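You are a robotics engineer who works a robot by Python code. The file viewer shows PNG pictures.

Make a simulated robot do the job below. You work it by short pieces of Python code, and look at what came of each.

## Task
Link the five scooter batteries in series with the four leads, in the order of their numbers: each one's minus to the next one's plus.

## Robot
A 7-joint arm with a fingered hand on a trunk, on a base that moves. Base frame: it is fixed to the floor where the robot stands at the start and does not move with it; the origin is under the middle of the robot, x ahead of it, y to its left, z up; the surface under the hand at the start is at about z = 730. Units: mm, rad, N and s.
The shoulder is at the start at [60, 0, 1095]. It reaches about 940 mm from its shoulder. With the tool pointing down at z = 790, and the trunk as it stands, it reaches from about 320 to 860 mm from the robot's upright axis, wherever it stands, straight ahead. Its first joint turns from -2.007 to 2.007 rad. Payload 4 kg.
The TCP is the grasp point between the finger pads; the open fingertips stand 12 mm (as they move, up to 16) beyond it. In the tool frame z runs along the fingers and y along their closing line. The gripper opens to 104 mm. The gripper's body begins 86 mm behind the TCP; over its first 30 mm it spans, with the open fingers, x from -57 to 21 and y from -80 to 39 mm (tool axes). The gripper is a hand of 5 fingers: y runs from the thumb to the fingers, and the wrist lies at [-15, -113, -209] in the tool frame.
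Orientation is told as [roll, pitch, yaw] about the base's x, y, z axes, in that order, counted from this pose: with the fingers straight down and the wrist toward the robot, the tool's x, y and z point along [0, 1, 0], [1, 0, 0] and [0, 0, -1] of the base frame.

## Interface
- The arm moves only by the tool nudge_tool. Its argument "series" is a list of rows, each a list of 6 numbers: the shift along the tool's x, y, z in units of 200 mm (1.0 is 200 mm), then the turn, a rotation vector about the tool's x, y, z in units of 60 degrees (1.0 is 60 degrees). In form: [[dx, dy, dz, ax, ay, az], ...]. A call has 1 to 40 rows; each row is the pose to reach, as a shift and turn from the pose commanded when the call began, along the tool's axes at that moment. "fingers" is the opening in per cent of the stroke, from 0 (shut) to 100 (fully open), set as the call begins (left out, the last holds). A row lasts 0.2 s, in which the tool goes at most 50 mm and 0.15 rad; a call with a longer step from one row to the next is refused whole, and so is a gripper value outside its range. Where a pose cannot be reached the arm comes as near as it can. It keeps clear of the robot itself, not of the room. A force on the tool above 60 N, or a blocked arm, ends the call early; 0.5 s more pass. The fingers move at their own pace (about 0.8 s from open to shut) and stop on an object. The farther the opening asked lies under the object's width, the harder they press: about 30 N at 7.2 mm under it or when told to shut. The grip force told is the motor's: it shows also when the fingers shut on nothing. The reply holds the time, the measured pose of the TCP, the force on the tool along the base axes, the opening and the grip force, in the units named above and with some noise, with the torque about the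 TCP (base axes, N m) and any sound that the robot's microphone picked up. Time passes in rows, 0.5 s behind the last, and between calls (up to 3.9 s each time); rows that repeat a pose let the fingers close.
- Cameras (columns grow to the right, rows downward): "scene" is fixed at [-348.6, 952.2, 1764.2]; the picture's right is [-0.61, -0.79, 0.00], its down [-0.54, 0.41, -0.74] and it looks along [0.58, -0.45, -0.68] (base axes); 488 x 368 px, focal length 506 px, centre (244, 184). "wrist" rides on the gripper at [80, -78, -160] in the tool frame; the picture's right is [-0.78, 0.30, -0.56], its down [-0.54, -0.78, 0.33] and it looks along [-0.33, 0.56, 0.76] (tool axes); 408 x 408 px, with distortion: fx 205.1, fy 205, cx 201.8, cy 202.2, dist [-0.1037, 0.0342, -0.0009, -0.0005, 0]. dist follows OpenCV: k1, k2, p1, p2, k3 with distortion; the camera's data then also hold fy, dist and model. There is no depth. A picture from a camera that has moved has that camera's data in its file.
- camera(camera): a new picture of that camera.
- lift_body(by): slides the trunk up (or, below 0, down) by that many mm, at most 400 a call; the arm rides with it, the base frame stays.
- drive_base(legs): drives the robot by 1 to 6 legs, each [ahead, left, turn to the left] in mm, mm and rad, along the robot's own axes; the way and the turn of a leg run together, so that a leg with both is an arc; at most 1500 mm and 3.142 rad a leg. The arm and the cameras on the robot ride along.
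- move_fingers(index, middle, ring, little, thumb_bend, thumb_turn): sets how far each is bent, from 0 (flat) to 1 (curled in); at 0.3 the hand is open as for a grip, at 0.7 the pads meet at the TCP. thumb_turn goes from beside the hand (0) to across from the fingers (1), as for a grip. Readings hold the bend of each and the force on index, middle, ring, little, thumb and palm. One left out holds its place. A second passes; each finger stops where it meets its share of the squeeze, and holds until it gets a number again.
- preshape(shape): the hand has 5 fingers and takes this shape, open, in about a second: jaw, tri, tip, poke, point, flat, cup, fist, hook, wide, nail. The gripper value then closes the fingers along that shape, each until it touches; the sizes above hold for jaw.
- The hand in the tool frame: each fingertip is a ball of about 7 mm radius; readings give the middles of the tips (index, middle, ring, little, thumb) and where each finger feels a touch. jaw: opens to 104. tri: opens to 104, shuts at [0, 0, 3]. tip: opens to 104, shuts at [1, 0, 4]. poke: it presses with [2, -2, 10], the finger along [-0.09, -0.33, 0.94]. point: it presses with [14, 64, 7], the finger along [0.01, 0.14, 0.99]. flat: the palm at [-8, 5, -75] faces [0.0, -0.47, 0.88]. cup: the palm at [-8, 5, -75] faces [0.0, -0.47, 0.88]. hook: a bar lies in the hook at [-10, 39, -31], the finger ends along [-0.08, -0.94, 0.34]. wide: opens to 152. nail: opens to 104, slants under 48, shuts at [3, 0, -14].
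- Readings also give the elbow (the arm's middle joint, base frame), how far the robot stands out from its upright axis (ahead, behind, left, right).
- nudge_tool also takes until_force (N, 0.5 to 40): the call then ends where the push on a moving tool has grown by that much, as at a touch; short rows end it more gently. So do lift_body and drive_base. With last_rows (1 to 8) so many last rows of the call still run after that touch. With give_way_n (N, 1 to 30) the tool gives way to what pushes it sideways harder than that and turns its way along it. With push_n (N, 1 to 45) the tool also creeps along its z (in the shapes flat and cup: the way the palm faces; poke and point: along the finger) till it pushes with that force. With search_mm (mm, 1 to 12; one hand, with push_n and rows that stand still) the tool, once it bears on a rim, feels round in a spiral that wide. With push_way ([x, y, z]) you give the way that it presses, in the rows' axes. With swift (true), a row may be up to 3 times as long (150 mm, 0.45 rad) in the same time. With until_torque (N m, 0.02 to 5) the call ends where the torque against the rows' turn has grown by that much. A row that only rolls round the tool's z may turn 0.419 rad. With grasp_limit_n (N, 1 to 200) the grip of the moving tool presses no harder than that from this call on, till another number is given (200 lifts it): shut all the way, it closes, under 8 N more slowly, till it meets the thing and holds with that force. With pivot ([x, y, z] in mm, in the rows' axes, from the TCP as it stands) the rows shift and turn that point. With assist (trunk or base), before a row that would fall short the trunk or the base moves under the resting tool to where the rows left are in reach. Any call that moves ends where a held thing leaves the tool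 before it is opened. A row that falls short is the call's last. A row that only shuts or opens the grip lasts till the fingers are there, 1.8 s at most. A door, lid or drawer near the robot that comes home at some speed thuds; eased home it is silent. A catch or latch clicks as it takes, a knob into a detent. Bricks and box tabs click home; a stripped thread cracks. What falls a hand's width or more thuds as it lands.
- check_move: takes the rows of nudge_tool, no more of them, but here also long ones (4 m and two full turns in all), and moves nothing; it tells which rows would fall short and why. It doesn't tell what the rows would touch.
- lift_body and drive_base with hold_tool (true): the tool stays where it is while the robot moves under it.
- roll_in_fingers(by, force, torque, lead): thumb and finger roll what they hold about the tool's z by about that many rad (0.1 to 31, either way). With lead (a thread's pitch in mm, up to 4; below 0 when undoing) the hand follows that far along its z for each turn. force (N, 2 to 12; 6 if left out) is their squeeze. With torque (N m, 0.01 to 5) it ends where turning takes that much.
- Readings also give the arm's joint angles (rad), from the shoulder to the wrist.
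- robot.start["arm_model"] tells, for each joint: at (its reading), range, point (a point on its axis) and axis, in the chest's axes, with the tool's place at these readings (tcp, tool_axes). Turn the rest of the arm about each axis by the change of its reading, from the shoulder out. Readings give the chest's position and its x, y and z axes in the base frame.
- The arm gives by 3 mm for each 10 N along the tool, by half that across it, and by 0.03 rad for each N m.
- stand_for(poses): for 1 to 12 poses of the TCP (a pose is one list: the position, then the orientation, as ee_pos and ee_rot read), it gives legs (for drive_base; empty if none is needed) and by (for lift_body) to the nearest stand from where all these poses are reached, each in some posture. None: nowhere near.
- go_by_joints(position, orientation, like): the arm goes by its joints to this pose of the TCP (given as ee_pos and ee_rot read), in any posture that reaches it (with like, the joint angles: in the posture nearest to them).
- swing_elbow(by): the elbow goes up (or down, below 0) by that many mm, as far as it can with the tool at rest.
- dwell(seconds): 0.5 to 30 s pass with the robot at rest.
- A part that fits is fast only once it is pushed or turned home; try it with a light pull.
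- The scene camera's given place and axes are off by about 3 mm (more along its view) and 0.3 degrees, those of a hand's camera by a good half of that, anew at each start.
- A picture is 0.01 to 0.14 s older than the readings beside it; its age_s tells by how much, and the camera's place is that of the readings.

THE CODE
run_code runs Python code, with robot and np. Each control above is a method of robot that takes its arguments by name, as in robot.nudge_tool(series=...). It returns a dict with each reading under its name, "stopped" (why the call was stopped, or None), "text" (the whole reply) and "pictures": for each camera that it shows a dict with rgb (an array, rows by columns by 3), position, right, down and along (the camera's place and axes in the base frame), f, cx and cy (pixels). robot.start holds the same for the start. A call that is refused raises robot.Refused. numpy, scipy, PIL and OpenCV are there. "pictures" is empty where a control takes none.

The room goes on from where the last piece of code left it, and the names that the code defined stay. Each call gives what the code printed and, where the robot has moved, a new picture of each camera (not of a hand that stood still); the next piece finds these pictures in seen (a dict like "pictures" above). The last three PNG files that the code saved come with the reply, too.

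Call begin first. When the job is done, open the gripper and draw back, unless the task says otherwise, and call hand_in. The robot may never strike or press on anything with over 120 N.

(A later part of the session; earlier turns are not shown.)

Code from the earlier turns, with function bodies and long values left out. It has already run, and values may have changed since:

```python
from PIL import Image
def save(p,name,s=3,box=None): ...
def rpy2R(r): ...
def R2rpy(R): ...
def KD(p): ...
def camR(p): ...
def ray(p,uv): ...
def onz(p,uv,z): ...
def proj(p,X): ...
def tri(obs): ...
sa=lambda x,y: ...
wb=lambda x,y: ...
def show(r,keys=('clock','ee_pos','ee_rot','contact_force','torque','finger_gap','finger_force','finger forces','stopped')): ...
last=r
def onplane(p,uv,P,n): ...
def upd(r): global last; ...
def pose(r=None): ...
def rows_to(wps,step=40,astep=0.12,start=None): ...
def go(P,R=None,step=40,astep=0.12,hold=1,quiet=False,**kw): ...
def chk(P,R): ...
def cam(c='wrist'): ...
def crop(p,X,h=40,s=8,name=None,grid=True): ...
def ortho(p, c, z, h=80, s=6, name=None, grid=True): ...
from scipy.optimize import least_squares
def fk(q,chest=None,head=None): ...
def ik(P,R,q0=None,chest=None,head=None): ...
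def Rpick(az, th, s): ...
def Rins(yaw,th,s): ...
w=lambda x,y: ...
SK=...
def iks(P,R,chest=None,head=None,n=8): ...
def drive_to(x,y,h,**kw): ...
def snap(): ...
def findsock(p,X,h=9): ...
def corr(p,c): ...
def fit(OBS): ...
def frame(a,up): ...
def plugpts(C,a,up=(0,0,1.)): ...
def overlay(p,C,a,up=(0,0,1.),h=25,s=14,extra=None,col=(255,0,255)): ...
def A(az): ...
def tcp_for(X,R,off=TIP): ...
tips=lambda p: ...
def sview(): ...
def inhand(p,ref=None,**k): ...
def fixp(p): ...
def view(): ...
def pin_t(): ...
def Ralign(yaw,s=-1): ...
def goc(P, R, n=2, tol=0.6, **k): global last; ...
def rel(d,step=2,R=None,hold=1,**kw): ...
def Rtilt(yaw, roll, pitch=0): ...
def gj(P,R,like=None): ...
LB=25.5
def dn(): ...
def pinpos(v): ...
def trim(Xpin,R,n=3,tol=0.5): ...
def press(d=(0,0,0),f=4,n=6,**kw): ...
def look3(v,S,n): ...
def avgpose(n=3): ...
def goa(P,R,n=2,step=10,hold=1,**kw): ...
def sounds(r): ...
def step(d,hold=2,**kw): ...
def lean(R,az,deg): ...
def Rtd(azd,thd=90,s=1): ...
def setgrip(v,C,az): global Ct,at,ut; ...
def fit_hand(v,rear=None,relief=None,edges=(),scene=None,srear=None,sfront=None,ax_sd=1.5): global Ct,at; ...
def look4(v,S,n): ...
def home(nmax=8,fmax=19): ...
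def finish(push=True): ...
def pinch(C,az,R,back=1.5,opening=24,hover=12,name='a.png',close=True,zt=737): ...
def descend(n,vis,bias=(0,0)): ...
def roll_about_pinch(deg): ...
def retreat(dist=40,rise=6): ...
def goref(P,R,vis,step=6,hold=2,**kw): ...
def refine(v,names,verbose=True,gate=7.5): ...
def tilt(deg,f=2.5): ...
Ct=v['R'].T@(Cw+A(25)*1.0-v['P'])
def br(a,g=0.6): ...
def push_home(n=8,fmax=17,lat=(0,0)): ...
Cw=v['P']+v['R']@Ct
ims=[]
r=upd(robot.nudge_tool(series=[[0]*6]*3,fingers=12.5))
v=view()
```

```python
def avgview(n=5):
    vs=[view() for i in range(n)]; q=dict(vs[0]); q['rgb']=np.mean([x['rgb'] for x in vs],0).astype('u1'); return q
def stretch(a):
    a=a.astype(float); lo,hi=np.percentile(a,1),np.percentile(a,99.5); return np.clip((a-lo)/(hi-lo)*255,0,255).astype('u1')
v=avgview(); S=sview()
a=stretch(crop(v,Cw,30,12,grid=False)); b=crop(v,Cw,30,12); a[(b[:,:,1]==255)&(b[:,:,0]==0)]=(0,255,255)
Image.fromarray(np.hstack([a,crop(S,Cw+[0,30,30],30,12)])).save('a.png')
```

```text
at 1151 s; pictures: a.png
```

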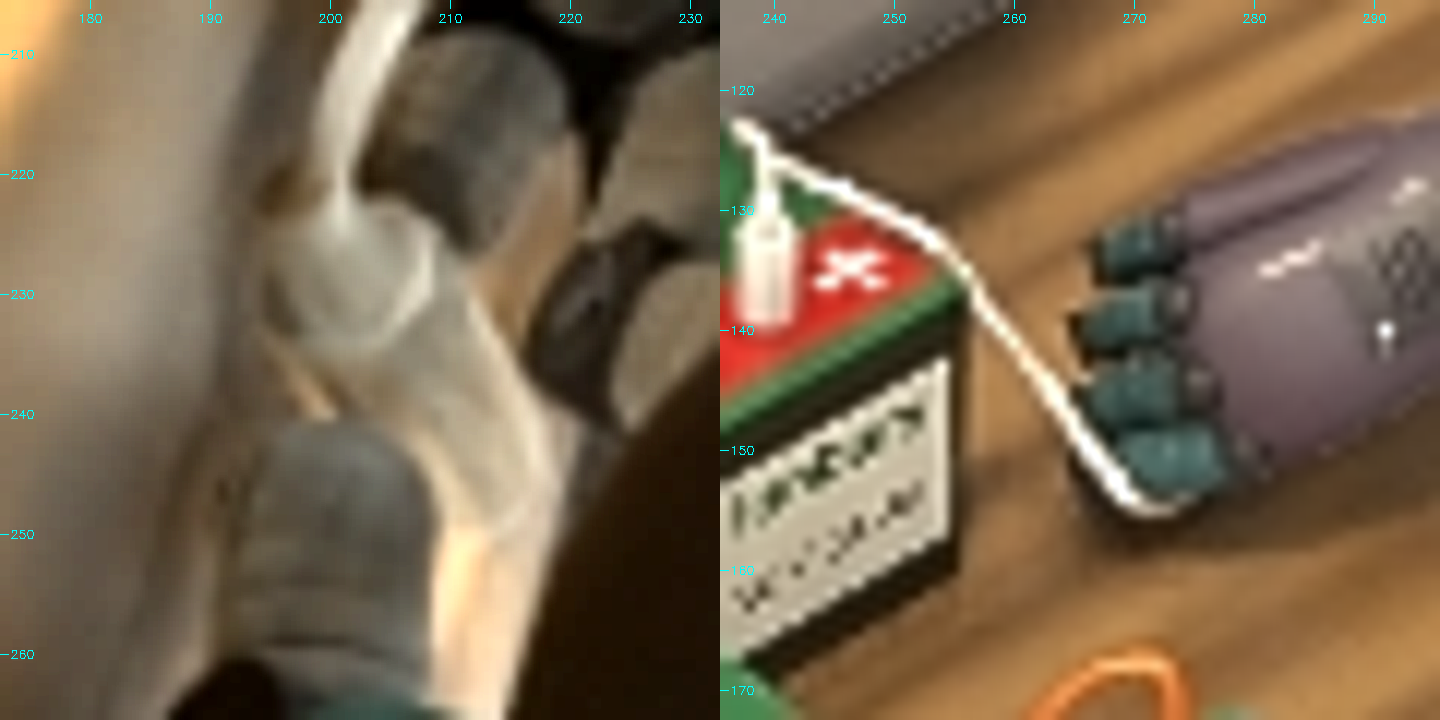

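```python
ims=[]
def sc(v,X,C=None,az=5):
    a=stretch(crop(v,X,25,10,grid=False)); b=overlay(v,X if C is None else C,A(az),h=25,s=10) if C is None else crop(v,X,25,10)
    m=((b[:,:,1]==255)&(b[:,:,0]==0))|((b[:,:,1]==0)&(b[:,:,0]==255)); a[m]=b[m]; return a
for k in range(2):
    tilt(9,f=1.5); v=avgview(3); print(tips(v)); ims.append(sc(v,Cw+[0,-1,-0.8]))
Image.fromarray(np.hstack(ims)).save('a.png')
```

```text
clock:1152.3 | ee_pos:[632.8, 93.7, 729.8] | ee_rot:[-0.681, -0.001, 1.657] | contact_force:[1.6, 0.8, 3.1] | torque:[0.01, 0.03, -0.03] | finger_gap:13.5 | finger_force:0.0 | finger forces:[2.1, 0.0, 0.1, 0.0, 1.5, 0.0] | stopped:None
[[620.21 106.77 738.89]
 [622.27  77.13 739.56]]
clock:1154.2 | ee_pos:[629.7, 93.4, 727.1] | ee_rot:[-0.522, 0.0, 1.659] | contact_force:[0.2, 0.3, 1.6] | torque:[0.01, 0.03, -0.01] | finger_gap:13.3 | finger_force:0.1 | finger forces:[2.2, 0.0, 0.0, 0.0, 0.5, 0.0] | stopped:None
[[618.69 107.37 738.61]
 [620.44  78.62 739.35]]
at 1154 s; pictures: scene, wrist, a.png
```

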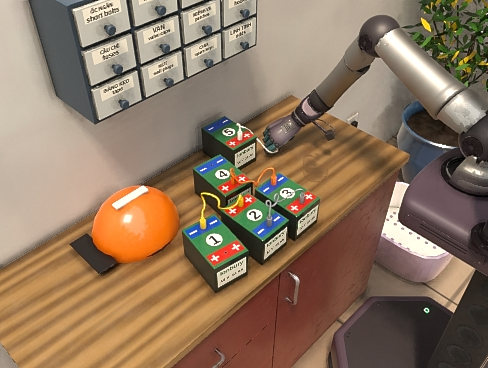

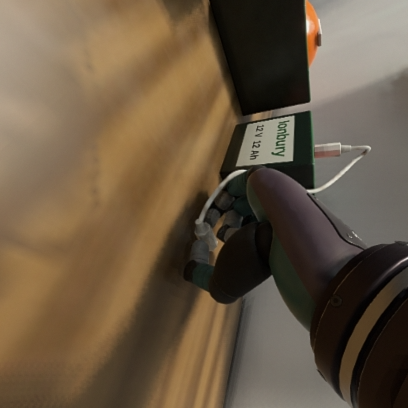

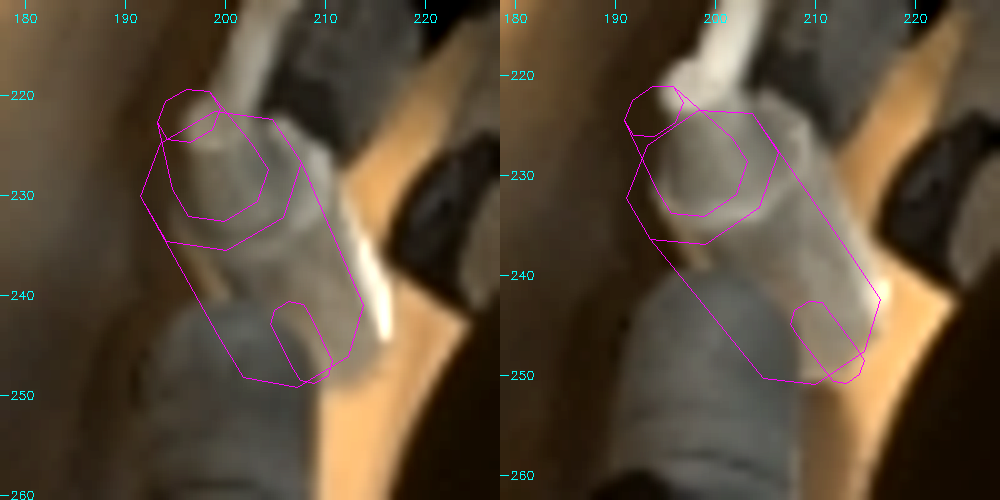

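```python
T=tips(v); print(T,last.get('touch'))
for z in (737,738,739):
    rr=onz(v,(201.3,228.2),z); rl=onz(v,(197.3,221.7),z); fr=onz(v,(211.5,244.3),z)
    print(z,rr,rl,fr,np.linalg.norm(fr-rr),np.degrees(np.arctan2(*(fr-rl)[[1,0]])),'pinch behind centre',((rr+fr)/2-T.mean(0))@A(0))
tilt(14,f=1.5); v=avgview(3); print(tips(v))
Image.fromarray(np.hstack([sc(v,Cw+[0,-1,-0.8]),stretch(ortho(v,Cw[:2],737.5,h=31,s=8,grid=False))[:, :].repeat(1,0)[:496].__array__() if False else np.pad(ortho(v,Cw[:2],737.5,h=31,s=8),((0,4),(0,0),(0,0)))])).save('a.png')
```

```text
[[618.69 107.37 738.61]
 [620.44  78.62 739.35]] [[6.9, 9.3, -8.7], None, None, None, [3.2, -7.4, -15.3]]
737 [614.12  94.8  737.  ] [604.88  94.67 737.  ] [640.51  95.48 737.  ] 26.396828174006927 1.3138479820095728 pinch behind centre 7.745978555835336
738 [612.7   93.76 738.  ] [603.57  93.63 738.  ] [638.8   94.44 738.  ] 26.10498551111625 1.313847982009572 pinch behind centre 6.183170721578335
739 [611.28  92.72 739.  ] [602.25  92.59 739.  ] [637.09  93.39 739.  ] 25.813142848225684 1.3138479820095716 pinch behind centre 4.620362887321335
clock:1156.5 | ee_pos:[627.5, 94.4, 725.9] | ee_rot:[-0.281, 0.002, 1.66] | contact_force:[0.0, 0.0, -0.4] | torque:[-0.03, 0.02, -0.01] | finger_gap:14.3 | finger_force:0.0 | finger forces:[0.3, 0.0, 0.0, 0.1, 0.3, 0.0] | stopped:None
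[[618.88 107.03 738.61]
 [620.32  78.85 739.9 ]]
at 1157 s; pictures: scene, wrist, a.png
```

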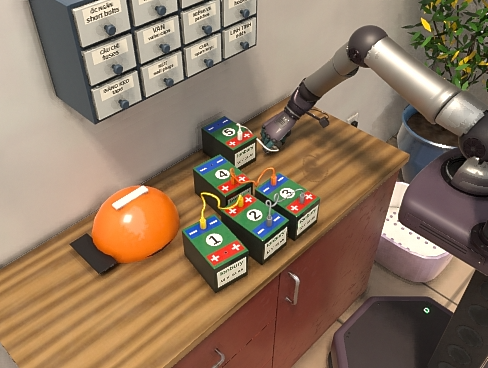

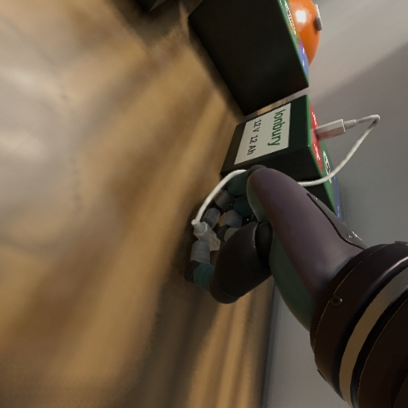

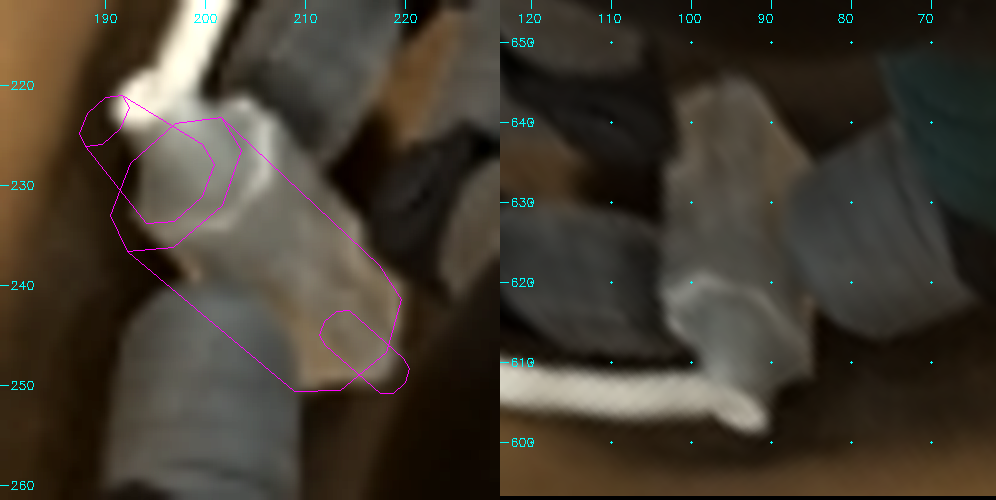

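```python
tilt(-11,f=1.5); tilt(-11,f=1.5)
v=avgview(3); print(tips(v)); ims=[sc(v,Cw+[2,0,0.3])]
Image.fromarray(np.hstack(ims)).save('a.png')
```

```text
clock:1158.3 | ee_pos:[629.9, 92.8, 727.5] | ee_rot:[-0.472, 0.003, 1.66] | contact_force:[-0.5, -0.6, 1.0] | torque:[0.02, 0.04, 0.03] | finger_gap:12.9 | finger_force:0.1 | finger forces:[2.1, 0.0, 0.0, 0.1, 0.5, 0.1] | stopped:None
clock:1160.3 | ee_pos:[631.0, 94.6, 728.6] | ee_rot:[-0.661, 0.004, 1.659] | contact_force:[-0.1, 0.7, 3.5] | torque:[0.03, 0.04, -0.02] | finger_gap:12.8 | finger_force:0.1 | finger forces:[3.0, 0.0, 0.0, 0.1, 1.2, 0.0] | stopped:None
[[619.86 107.02 738.06]
 [620.83  77.2  739.79]]
at 1160 s; pictures: scene, wrist, a.png
```

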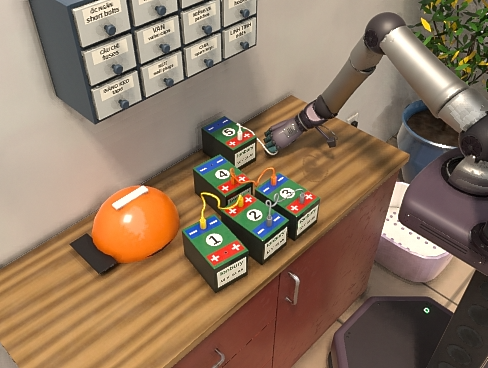

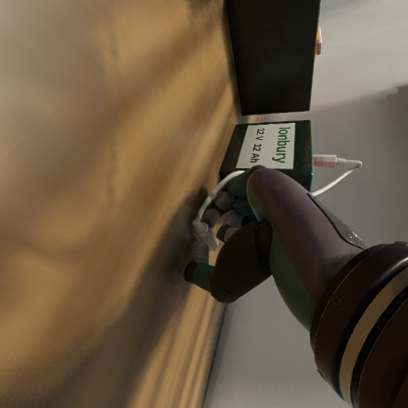

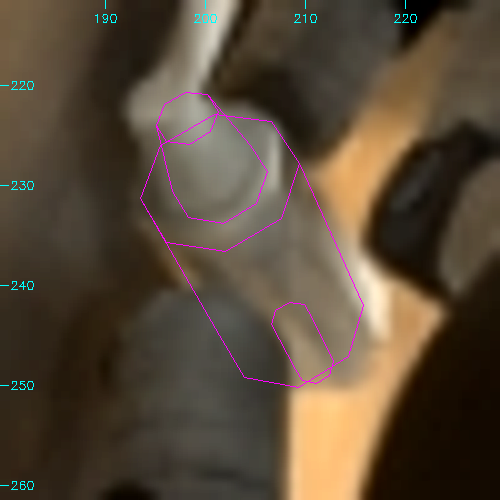

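```python
r=upd(robot.nudge_tool(series=[[0]*6]*8,fingers=0,grasp_limit_n=4,push_n=1.5,push_way=dn()));show(r);print(r['fingertips'],r.get('touch'))
v=avgview(3); ims=[sc(v,Cw+[2,0,0.3])]
rel([-3,0,15],4,grasp_limit_n=8); print(last['fingertips'],last.get('touch'))
rel([-20,10,45],10)
v=avgview(3); ims.append(sc(v,v['P']+v['R']@Ct,C=1))
Image.fromarray(np.hstack(ims)).save('a.png')
```

```text
clock:1162.2 | ee_pos:[631.8, 92.1, 729.5] | ee_rot:[-0.661, 0.004, 1.659] | contact_force:[-0.3, -0.2, 2.4] | torque:[0.01, 0.0, 0.0] | finger_gap:10.5 | finger_force:3.5 | finger forces:[6.1, 0.0, 0.0, 0.0, 3.7, 0.0] | stopped:None
[[3.5, 12.1, -12.7], [-8.2, -4.0, -52.7], [-25.2, -6.8, -60.9], [-35.8, -6.8, -65.7], [2.0, -13.9, -15.1]] [[3.1, 6.8, -11.0], None, None, None, [1.9, -8.6, -14.7]]
clock:1163.6 | ee_pos:[629.5, 92.3, 745.2] | ee_rot:[-0.661, 0.006, 1.659] | contact_force:[-0.5, 0.5, -0.7] | torque:[-0.02, 0.0, 0.01] | finger_gap:10.4 | finger_force:3.5 | finger forces:[3.9, 0.0, 0.0, 0.0, 4.0, 0.0] | stopped:None
[[3.0, 11.3, -12.7], [-7.7, -2.6, -54.7], [-24.9, -6.2, -62.2], [-37.1, -6.3, -68.2], [2.0, -13.9, -15.1]] [[3.2, 7.0, -13.9], None, None, None, [2.3, -7.7, -15.5]]
clock:1165.4 | ee_pos:[608.6, 103.0, 789.0] | ee_rot:[-0.661, 0.006, 1.659] | contact_force:[0.0, -0.5, -0.3] | torque:[-0.02, -0.02, 0.0] | finger_gap:10.4 | finger_force:3.4 | finger forces:[3.9, 0.0, 0.0, 0.0, 3.9, 0.1] | stopped:None
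at 1165 s; pictures: scene, wrist, a.png
```

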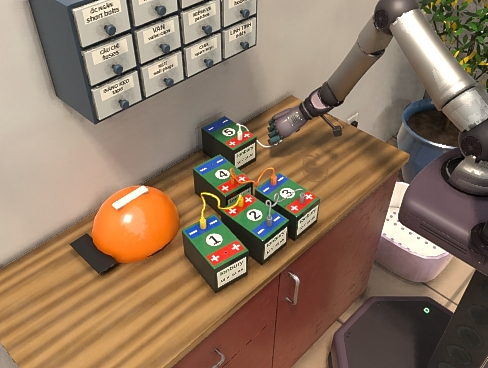

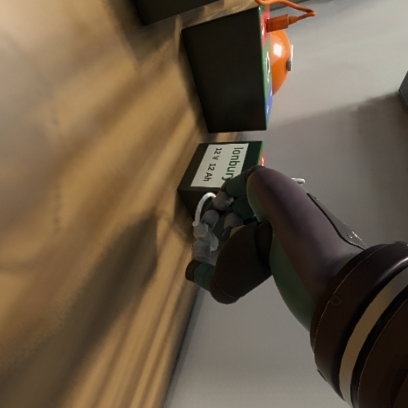

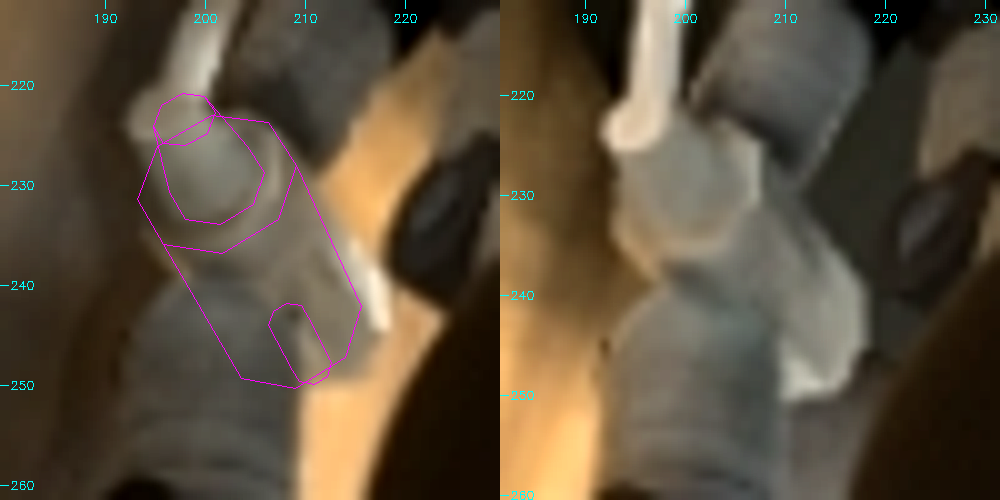

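```python
r=upd(robot.nudge_tool(series=[[0]*6]*5,fingers=0,grasp_limit_n=10));show(r)
v=avgview(4)
at=np.array([-np.sin(np.radians(62)),0,np.cos(np.radians(62))]); ut=np.array([-at[2],0,at[0]])
Ct=np.array([2.7,-1.0,-14.0])+at*5
fit_hand(v,rear=(200.0,229.2),relief=(194.3,223.0),edges=[(209.3,230.5),(217.3,240.3),(195.0,236.5)],ax_sd=2.5)
a=stretch(crop(v,v['P']+v['R']@Ct,25,14,grid=False)); b=inhand(v,h=25,s=14); m=((b[:,:,1]==255)&(b[:,:,0]==0))|((b[:,:,1]==0)&(b[:,:,0]==255)); c=a.copy(); c[m]=b[m]
Image.fromarray(np.hstack([c,a])).save('a.png')
```

```text
clock:1166.4 | ee_pos:[608.7, 102.9, 789.1] | ee_rot:[-0.661, 0.006, 1.659] | contact_force:[-0.4, 0.6, -0.3] | torque:[0.0, -0.01, 0.01] | finger_gap:10.2 | finger_force:4.7 | finger forces:[4.5, 0.1, 0.0, 0.1, 4.5, 0.0] | stopped:None
fit [-0.23  0.3   0.94  0.01  0.03] res [-0.09  0.3   0.47  0.23  0.28 -0.76  1.23 -0.04 -0.69 -1.79  0.44 -0.35] Ct [ -1.07  -0.7  -10.93] theta 60.404766265801705 ay 0.008027798591614736 pin [-20.41  -0.52   0.06]
at 1166 s; pictures: scene, wrist, a.png
```

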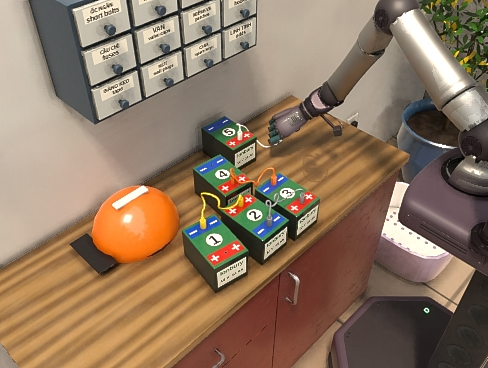

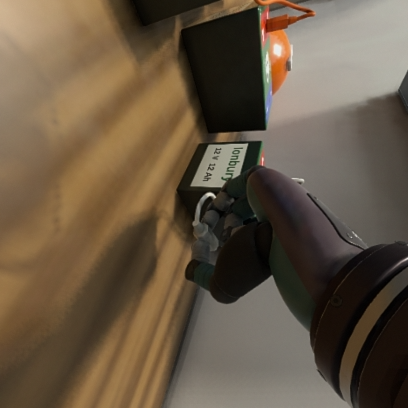

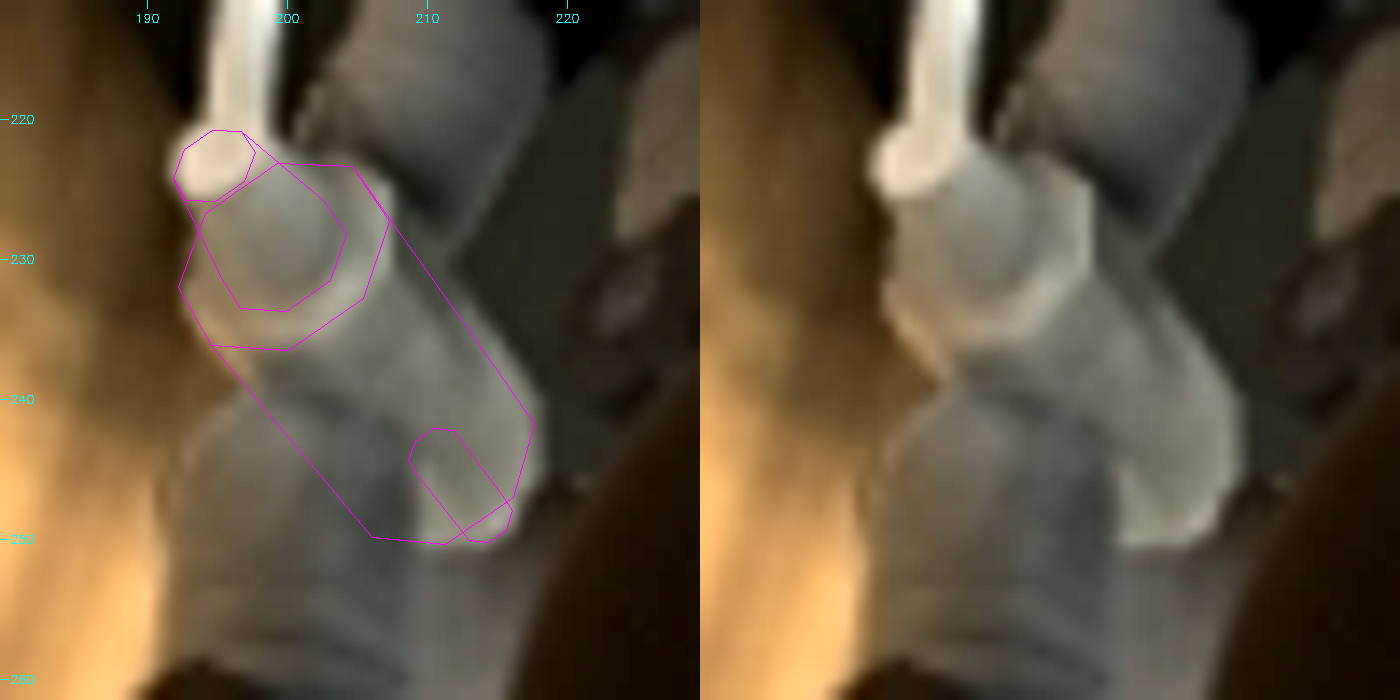

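```python
W=[((575,115,855),82,-18),((550,165,900),52,12),((545,235,905),18,38),((560,300,895),-5,47)]
wp=[]
for G,y_,r_ in W:
    Rw=rpy2R([np.radians(r_),0,np.radians(y_)]); wp.append((tcp_for(G,Rw,Ct),Rw))
rows=rows_to(wp,12,0.085); c=robot.check_move(series=rows)['text']; print(len(rows),c)
if c.startswith('every'):
    r=upd(robot.nudge_tool(series=rows+[rows[-1]],until_force=3)); show(r); print(r['joint angles'],r['elbow'])
v=avgview(3); S=sview()
Image.fromarray(np.hstack([inhand(v,h=25,s=12,extra=tips(v)),crop(v,v['P']+v['R']@Ct,25,12),inhand(S,v,h=30,s=10)])).save('a.png')
```

```text
30 every row is in reach
fingertips at the last pose, as now bent (base frame): [[573.0, 300.0, 899.0], [554.0, 263.0, 921.0], [550.0, 247.0, 913.0], [548.0, 234.0, 908.0], [547.0, 301.0, 901.0]]
clock:1178.5 | ee_pos:[561.9, 309.7, 888.1] | ee_rot:[0.822, -0.003, -0.089] | contact_force:[1.1, 0.7, -0.4] | torque:[0.05, 0.02, 0.0] | finger_gap:10.2 | finger_force:4.4 | finger forces:[4.6, 0.0, 0.0, 0.1, 4.6, 0.0] | stopped:None
[-0.239, 0.902, -0.08, 1.766, -0.614, -0.604, 1.442] [273.9, 120.2, 1330.8]
at 1178 s; pictures: scene, wrist, a.png
```

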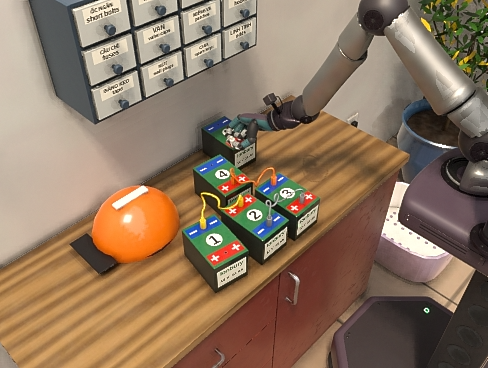

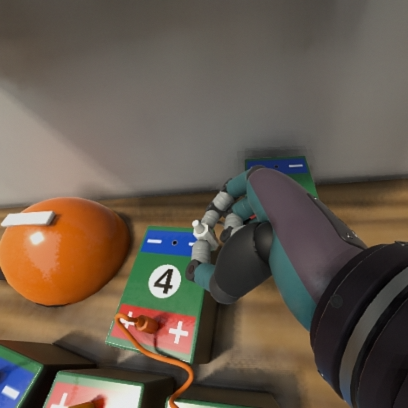

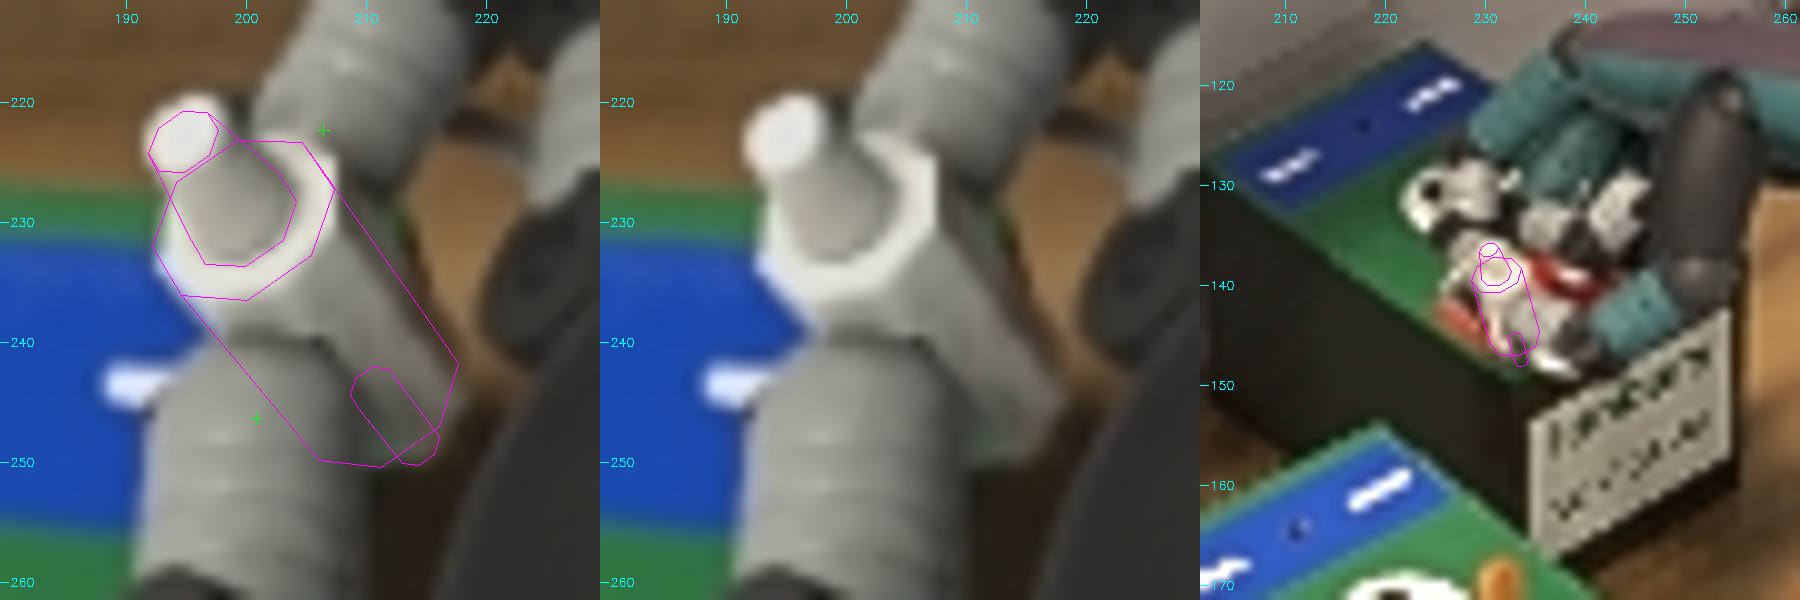

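```python
vis=['4-','5-']
fit_hand(v,rear=(200.0,229.0),relief=(194.3,223.0),edges=[(209.5,230.5),(217.0,241.5),(194.5,236.3)],ax_sd=1.5)
R=rpy2R([np.radians(48),0,np.radians(-8)])
goref(tcp_for(SK['4-']+[0,-12,26],R,pin_t()),R,vis,step=8,until_force=2.5)
v=refine(avgview(3),vis); Ss=[sview() for i in range(3)]; S=dict(Ss[0]); S['rgb']=np.mean([s['rgb'] for s in Ss],0).astype('u1')
print(pinpos(v)-SK['4-'])
Image.fromarray(np.hstack([inhand(v,h=35,s=10,extra=[SK['4-']]),crop(S,v['P']+v['R']@Ct,25,14)])).save('a.png')
```

```text
fit [-0.14  0.17  0.64  0.01  0.04] res [-0.09  0.17  0.32  0.17  0.41 -1.13  1.29  0.53 -0.88 -0.71 -0.06  0.12] Ct [ -0.63  -0.53 -10.44] theta 58.07283672135739 ay 0.01397530205613599 pin [-19.51  -0.22   1.33]
refine ['4-', '5-'] [-0.32  0.01 -0.41] res 0.11
clock:1181.8 | ee_pos:[584.3, 360.6, 867.8] | ee_rot:[0.839, -0.002, -0.14] | contact_force:[-0.3, 0.7, -0.1] | torque:[0.01, -0.02, 0.0] | finger_gap:10.2 | finger_force:4.5 | finger forces:[4.7, 0.1, 0.0, 0.1, 4.6, 0.1] | stopped:None
refine ['5-'] [-0.8  -0.26 -0.72] res 0.06
[  0.07 -11.88  25.6 ]
at 1182 s; pictures: scene, wrist, a.png
```

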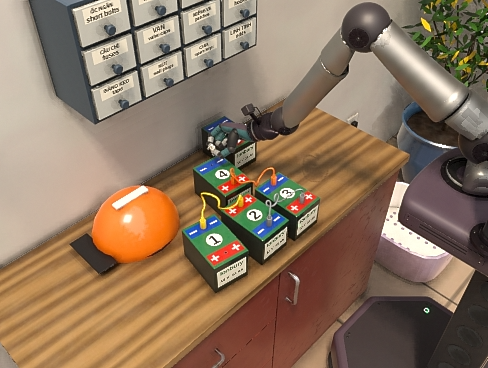

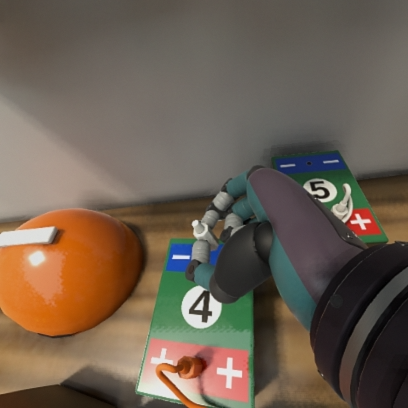

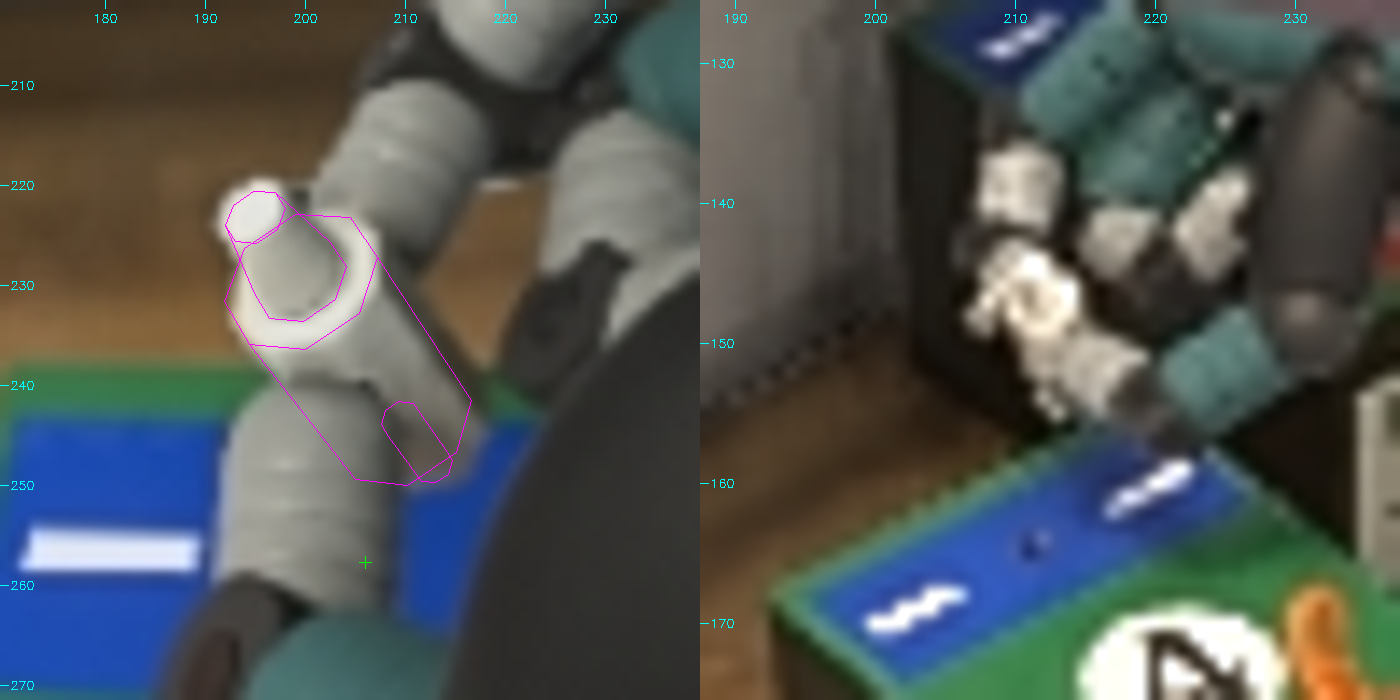

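```python
fit_hand(v,rear=(199.8,229.2),relief=(194.5,223.0),edges=[(210.0,231.5),(217.5,243.5),(216.0,240.5),(194.3,236.3)],ax_sd=1.0)
vis=['5-']
goref(tcp_for(SK['4-']+[0,0,8],R,pin_t()),R,vis,until_force=2.5)
for i in range(3):
    Yr=refine(view(),vis);e=SK['4-']-pinpos(Yr);print('need',e)
    if i and np.linalg.norm(e[:2])<0.8: break
    step([e[0]*.8,e[1]*.8,e[2]+4 if i==0 else 0],hold=3)
r=rel([0,0,e[2]-4],0.6,until_force=1.5); print(r.get('mean force'))
v=refine(view(),vis); S=sview(); print(pinpos(v)-SK['4-'],tips(v)-SK['4-']); look4(v,S,'4-')
```

```text
fit [-0.02  0.03  0.38  0.01  0.02] res [-0.02  0.03  0.19  0.16  0.25 -0.85  0.87  0.47 -0.64 -0.41 -0.43  0.46  0.2 ] Ct [ -0.41  -0.51 -10.13] theta 56.65632667822866 ay 0.019693258074442836 pin [-19.    -0.07   2.1 ]
refine ['5-'] [-0.8  -0.26 -0.72] res 0.06
clock:1183.1 | ee_pos:[584.1, 370.4, 851.8] | ee_rot:[0.839, -0.002, -0.14] | contact_force:[0.3, -0.2, -0.4] | torque:[0.01, -0.03, 0.02] | finger_gap:10.2 | finger_force:4.5 | finger forces:[4.7, 0.1, 0.0, 0.0, 4.7, 0.0] | stopped:None
refine ['5-'] [ 0.17  0.94 -0.01] res 0.05
need [ 0.2   0.79 -8.58]
[584.5, 370.8, 846.5] [0.07, -0.38, -0.5] 4.6 10.2 [] None
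refine ['5-'] [-0.39  0.69 -0.58] res 0.04
need [ 0.07  0.13 -4.48]
clock:1187.5 | ee_pos:[584.5, 371.8, 840.9] | ee_rot:[0.839, -0.002, -0.14] | contact_force:[-0.5, 0.6, 0.8] | torque:[0.0, 0.0, -0.01] | finger_gap:10.3 | finger_force:4.5 | finger forces:[5.0, 0.1, 0.1, 0.1, 5.1, 0.0] | stopped:stopped in row 15: the force on the tool changed by as much as was asked; the commanded pose now lies on the row's line, as far along as the tool got
None
refine ['5-'] [-0.95 -0.14 -0.95] res 0.07
[-0.76  1.   -1.42] [[ 12.17   2.03  25.28]
 [-13.04   4.46  25.85]]
at 1187 s; pictures: scene, wrist, a.png
```

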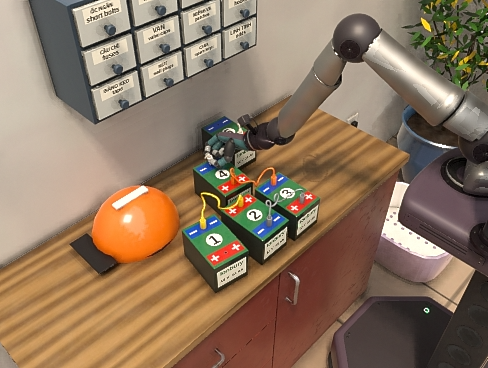

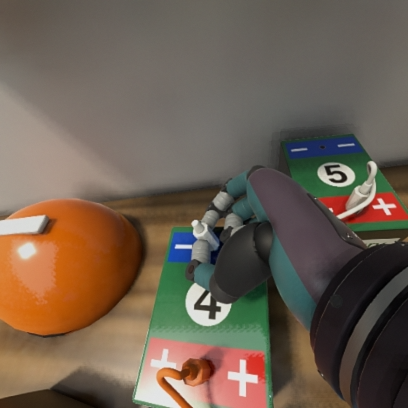

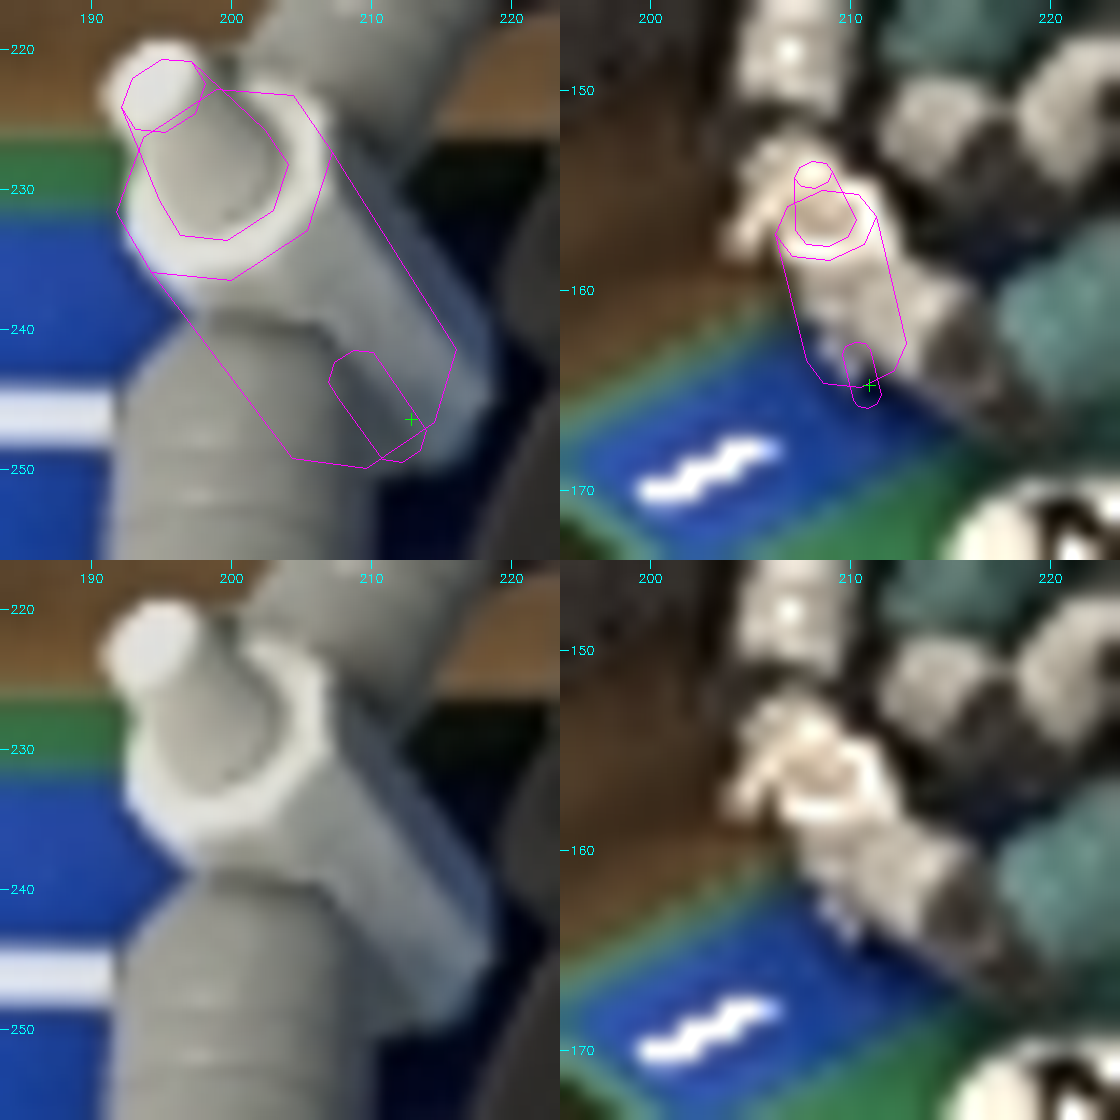

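```python
def setth(v,thd,rear,ay=0.0,back=5.0):
    global Ct,at,ut
    at=np.array([-np.sin(np.radians(thd)),ay,np.cos(np.radians(thd))]); at/=np.linalg.norm(at); ut=np.array([-at[2],0,at[0]])
    C0=np.array([2.7,-0.9,-14.0])+at*back
    s=least_squares(lambda c:np.r_[(proj(v,v['P']+v['R']@(c-at*LB/2))[0]-rear)/0.3,(c-C0)/[1.5,0.6,1.5]],C0); Ct=s.x; print('Ct',Ct,Ct-C0,'pin',pin_t())
setth(v,63,(199.6,229.0))
print(pinpos(v)-SK['4-']); a=inhand(v,h=20,s=14,extra=[SK['4-']]); b=inhand(S,v,h=14,s=20,extra=[SK['4-']])
Image.fromarray(np.hstack([a,b])).save('a.png')
```

```text
Ct [ -0.75  -0.67 -12.05] [ 1.    0.23 -0.32] pin [-20.58  -0.67  -1.95]
[-1.91 -2.95  0.12]
at 1187 s; pictures: a.png
```

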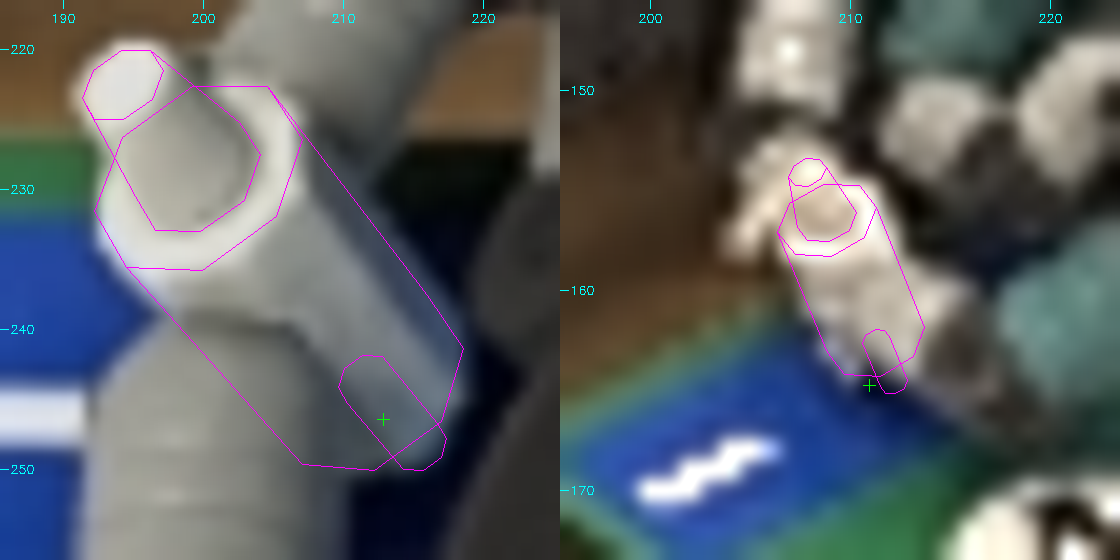

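```python
step([0,0,2.5]); step([1.5,2.6,0],hold=3)
for i in range(2):
    Yr=refine(view(),vis);e=SK['4-']+[-0.3,-0.3,0]-pinpos(Yr);print('need',e)
    if np.linalg.norm(e[:2])<0.7: break
    step([e[0]*.8,e[1]*.8,0],hold=3)
r=rel([0,0,e[2]-4.5],0.6,until_force=1.5)
v=refine(view(),vis); S=sview(); print(pinpos(v)-SK['4-'],tips(v)-SK['4-']); look4(v,S,'4-')
```

```text
[585.4, 372.6, 842.8] [-0.51, -0.16, -0.23] 4.8 10.2 [] None
[585.9, 373.2, 842.3] [0.01, -0.09, -0.24] 4.6 10.2 [] None
refine ['5-'] [-0.66 -0.67 -0.54] res 0.05
need [-0.05  0.43 -2.56]
clock:1191.3 | ee_pos:[586.4, 373.7, 840.1] | ee_rot:[0.839, -0.002, -0.14] | contact_force:[-0.5, 1.1, 0.8] | torque:[0.03, -0.03, -0.02] | finger_gap:10.3 | finger_force:4.7 | finger forces:[5.1, 0.0, 0.0, 0.0, 4.8, 0.0] | stopped:stopped in row 9: the force on the tool changed by as much as was asked; the commanded pose now lies on the row's line, as far along as the tool got
refine ['5-'] [-0.64  1.03 -0.96] res 0.06
[ 0.39 -1.19 -0.72] [[ 14.46   3.73  24.45]
 [-10.75   6.15  25.02]]
at 1191 s; pictures: scene, wrist, a.png
```

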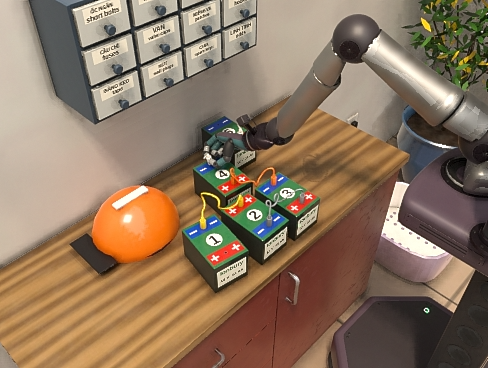

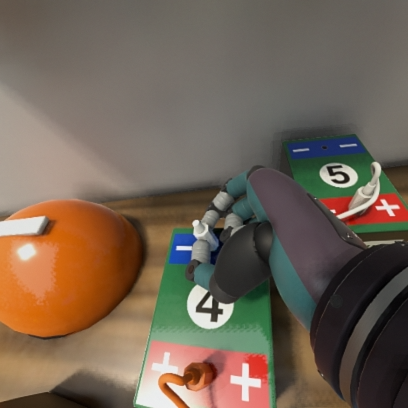

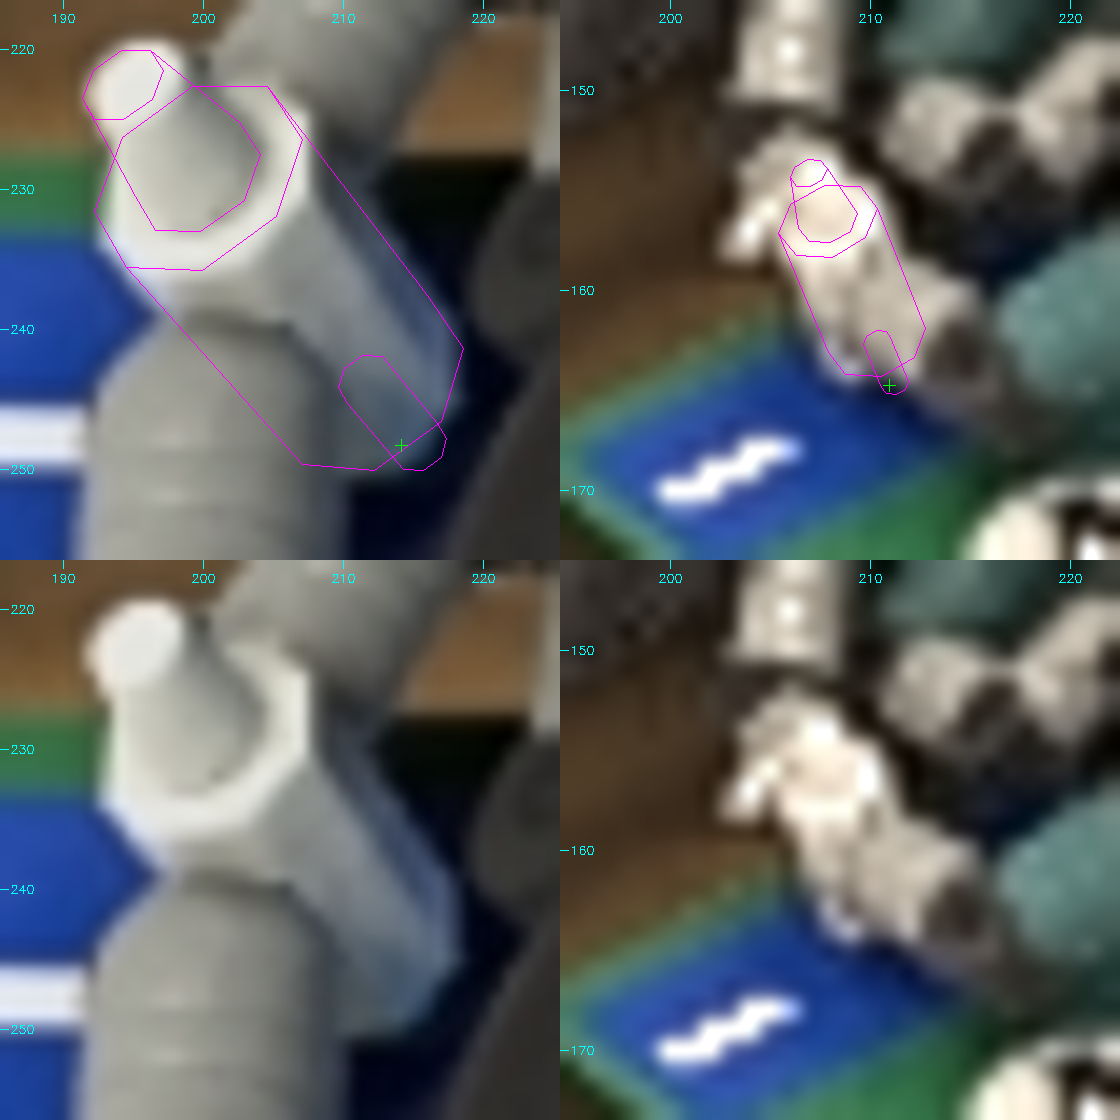

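```python
ims=[]
for k in range(2):
    press(A(-98)*2.5,2.0,6,grasp_limit_n=4.5)
    v=refine(view(),vis); print(pinpos(v)-SK['4-'],tips(v).mean(0)-SK['4-']); ims.append(inhand(v,h=20,s=14,extra=[SK['4-']]))
S=sview(); ims.append(overlay(S,SK['4-']+[0,0,LB/2+7.5],np.array([0,0,-1.]),up=(1,0,0),h=14,s=20))
Image.fromarray(np.hstack(ims)).save('a.png')
```

```text
clock:1192.7 | ee_pos:[585.8, 371.4, 840.0] | ee_rot:[0.839, -0.002, -0.14] | contact_force:[1.1, 1.8, 1.3] | torque:[-0.03, -0.04, -0.02] | finger_gap:10.3 | finger_force:4.7 | finger forces:[5.5, 0.1, 0.0, 0.1, 4.5, 0.0] | stopped:None
mean [0.42, 0.97, 2.34] []
refine ['5-'] [-0.06 -0.31  0.01] res 0.02
[-0.49 -3.61 -0.56] [-0.14  3.57 25.75]
clock:1194.2 | ee_pos:[584.2, 369.6, 840.0] | ee_rot:[0.839, -0.002, -0.14] | contact_force:[1.6, 1.5, 1.7] | torque:[-0.01, -0.01, 0.02] | finger_gap:10.4 | finger_force:5.0 | finger forces:[6.8, 0.0, 0.1, 0.0, 4.1, 0.0] | stopped:None
mean [1.16, 1.56, 1.82] []
refine ['5-'] [-0.78 -0.4  -0.73] res 0.06
[-0.35 -6.44 -0.81] [-0.02  0.7  25.5 ]
at 1194 s; pictures: scene, wrist, a.png
```

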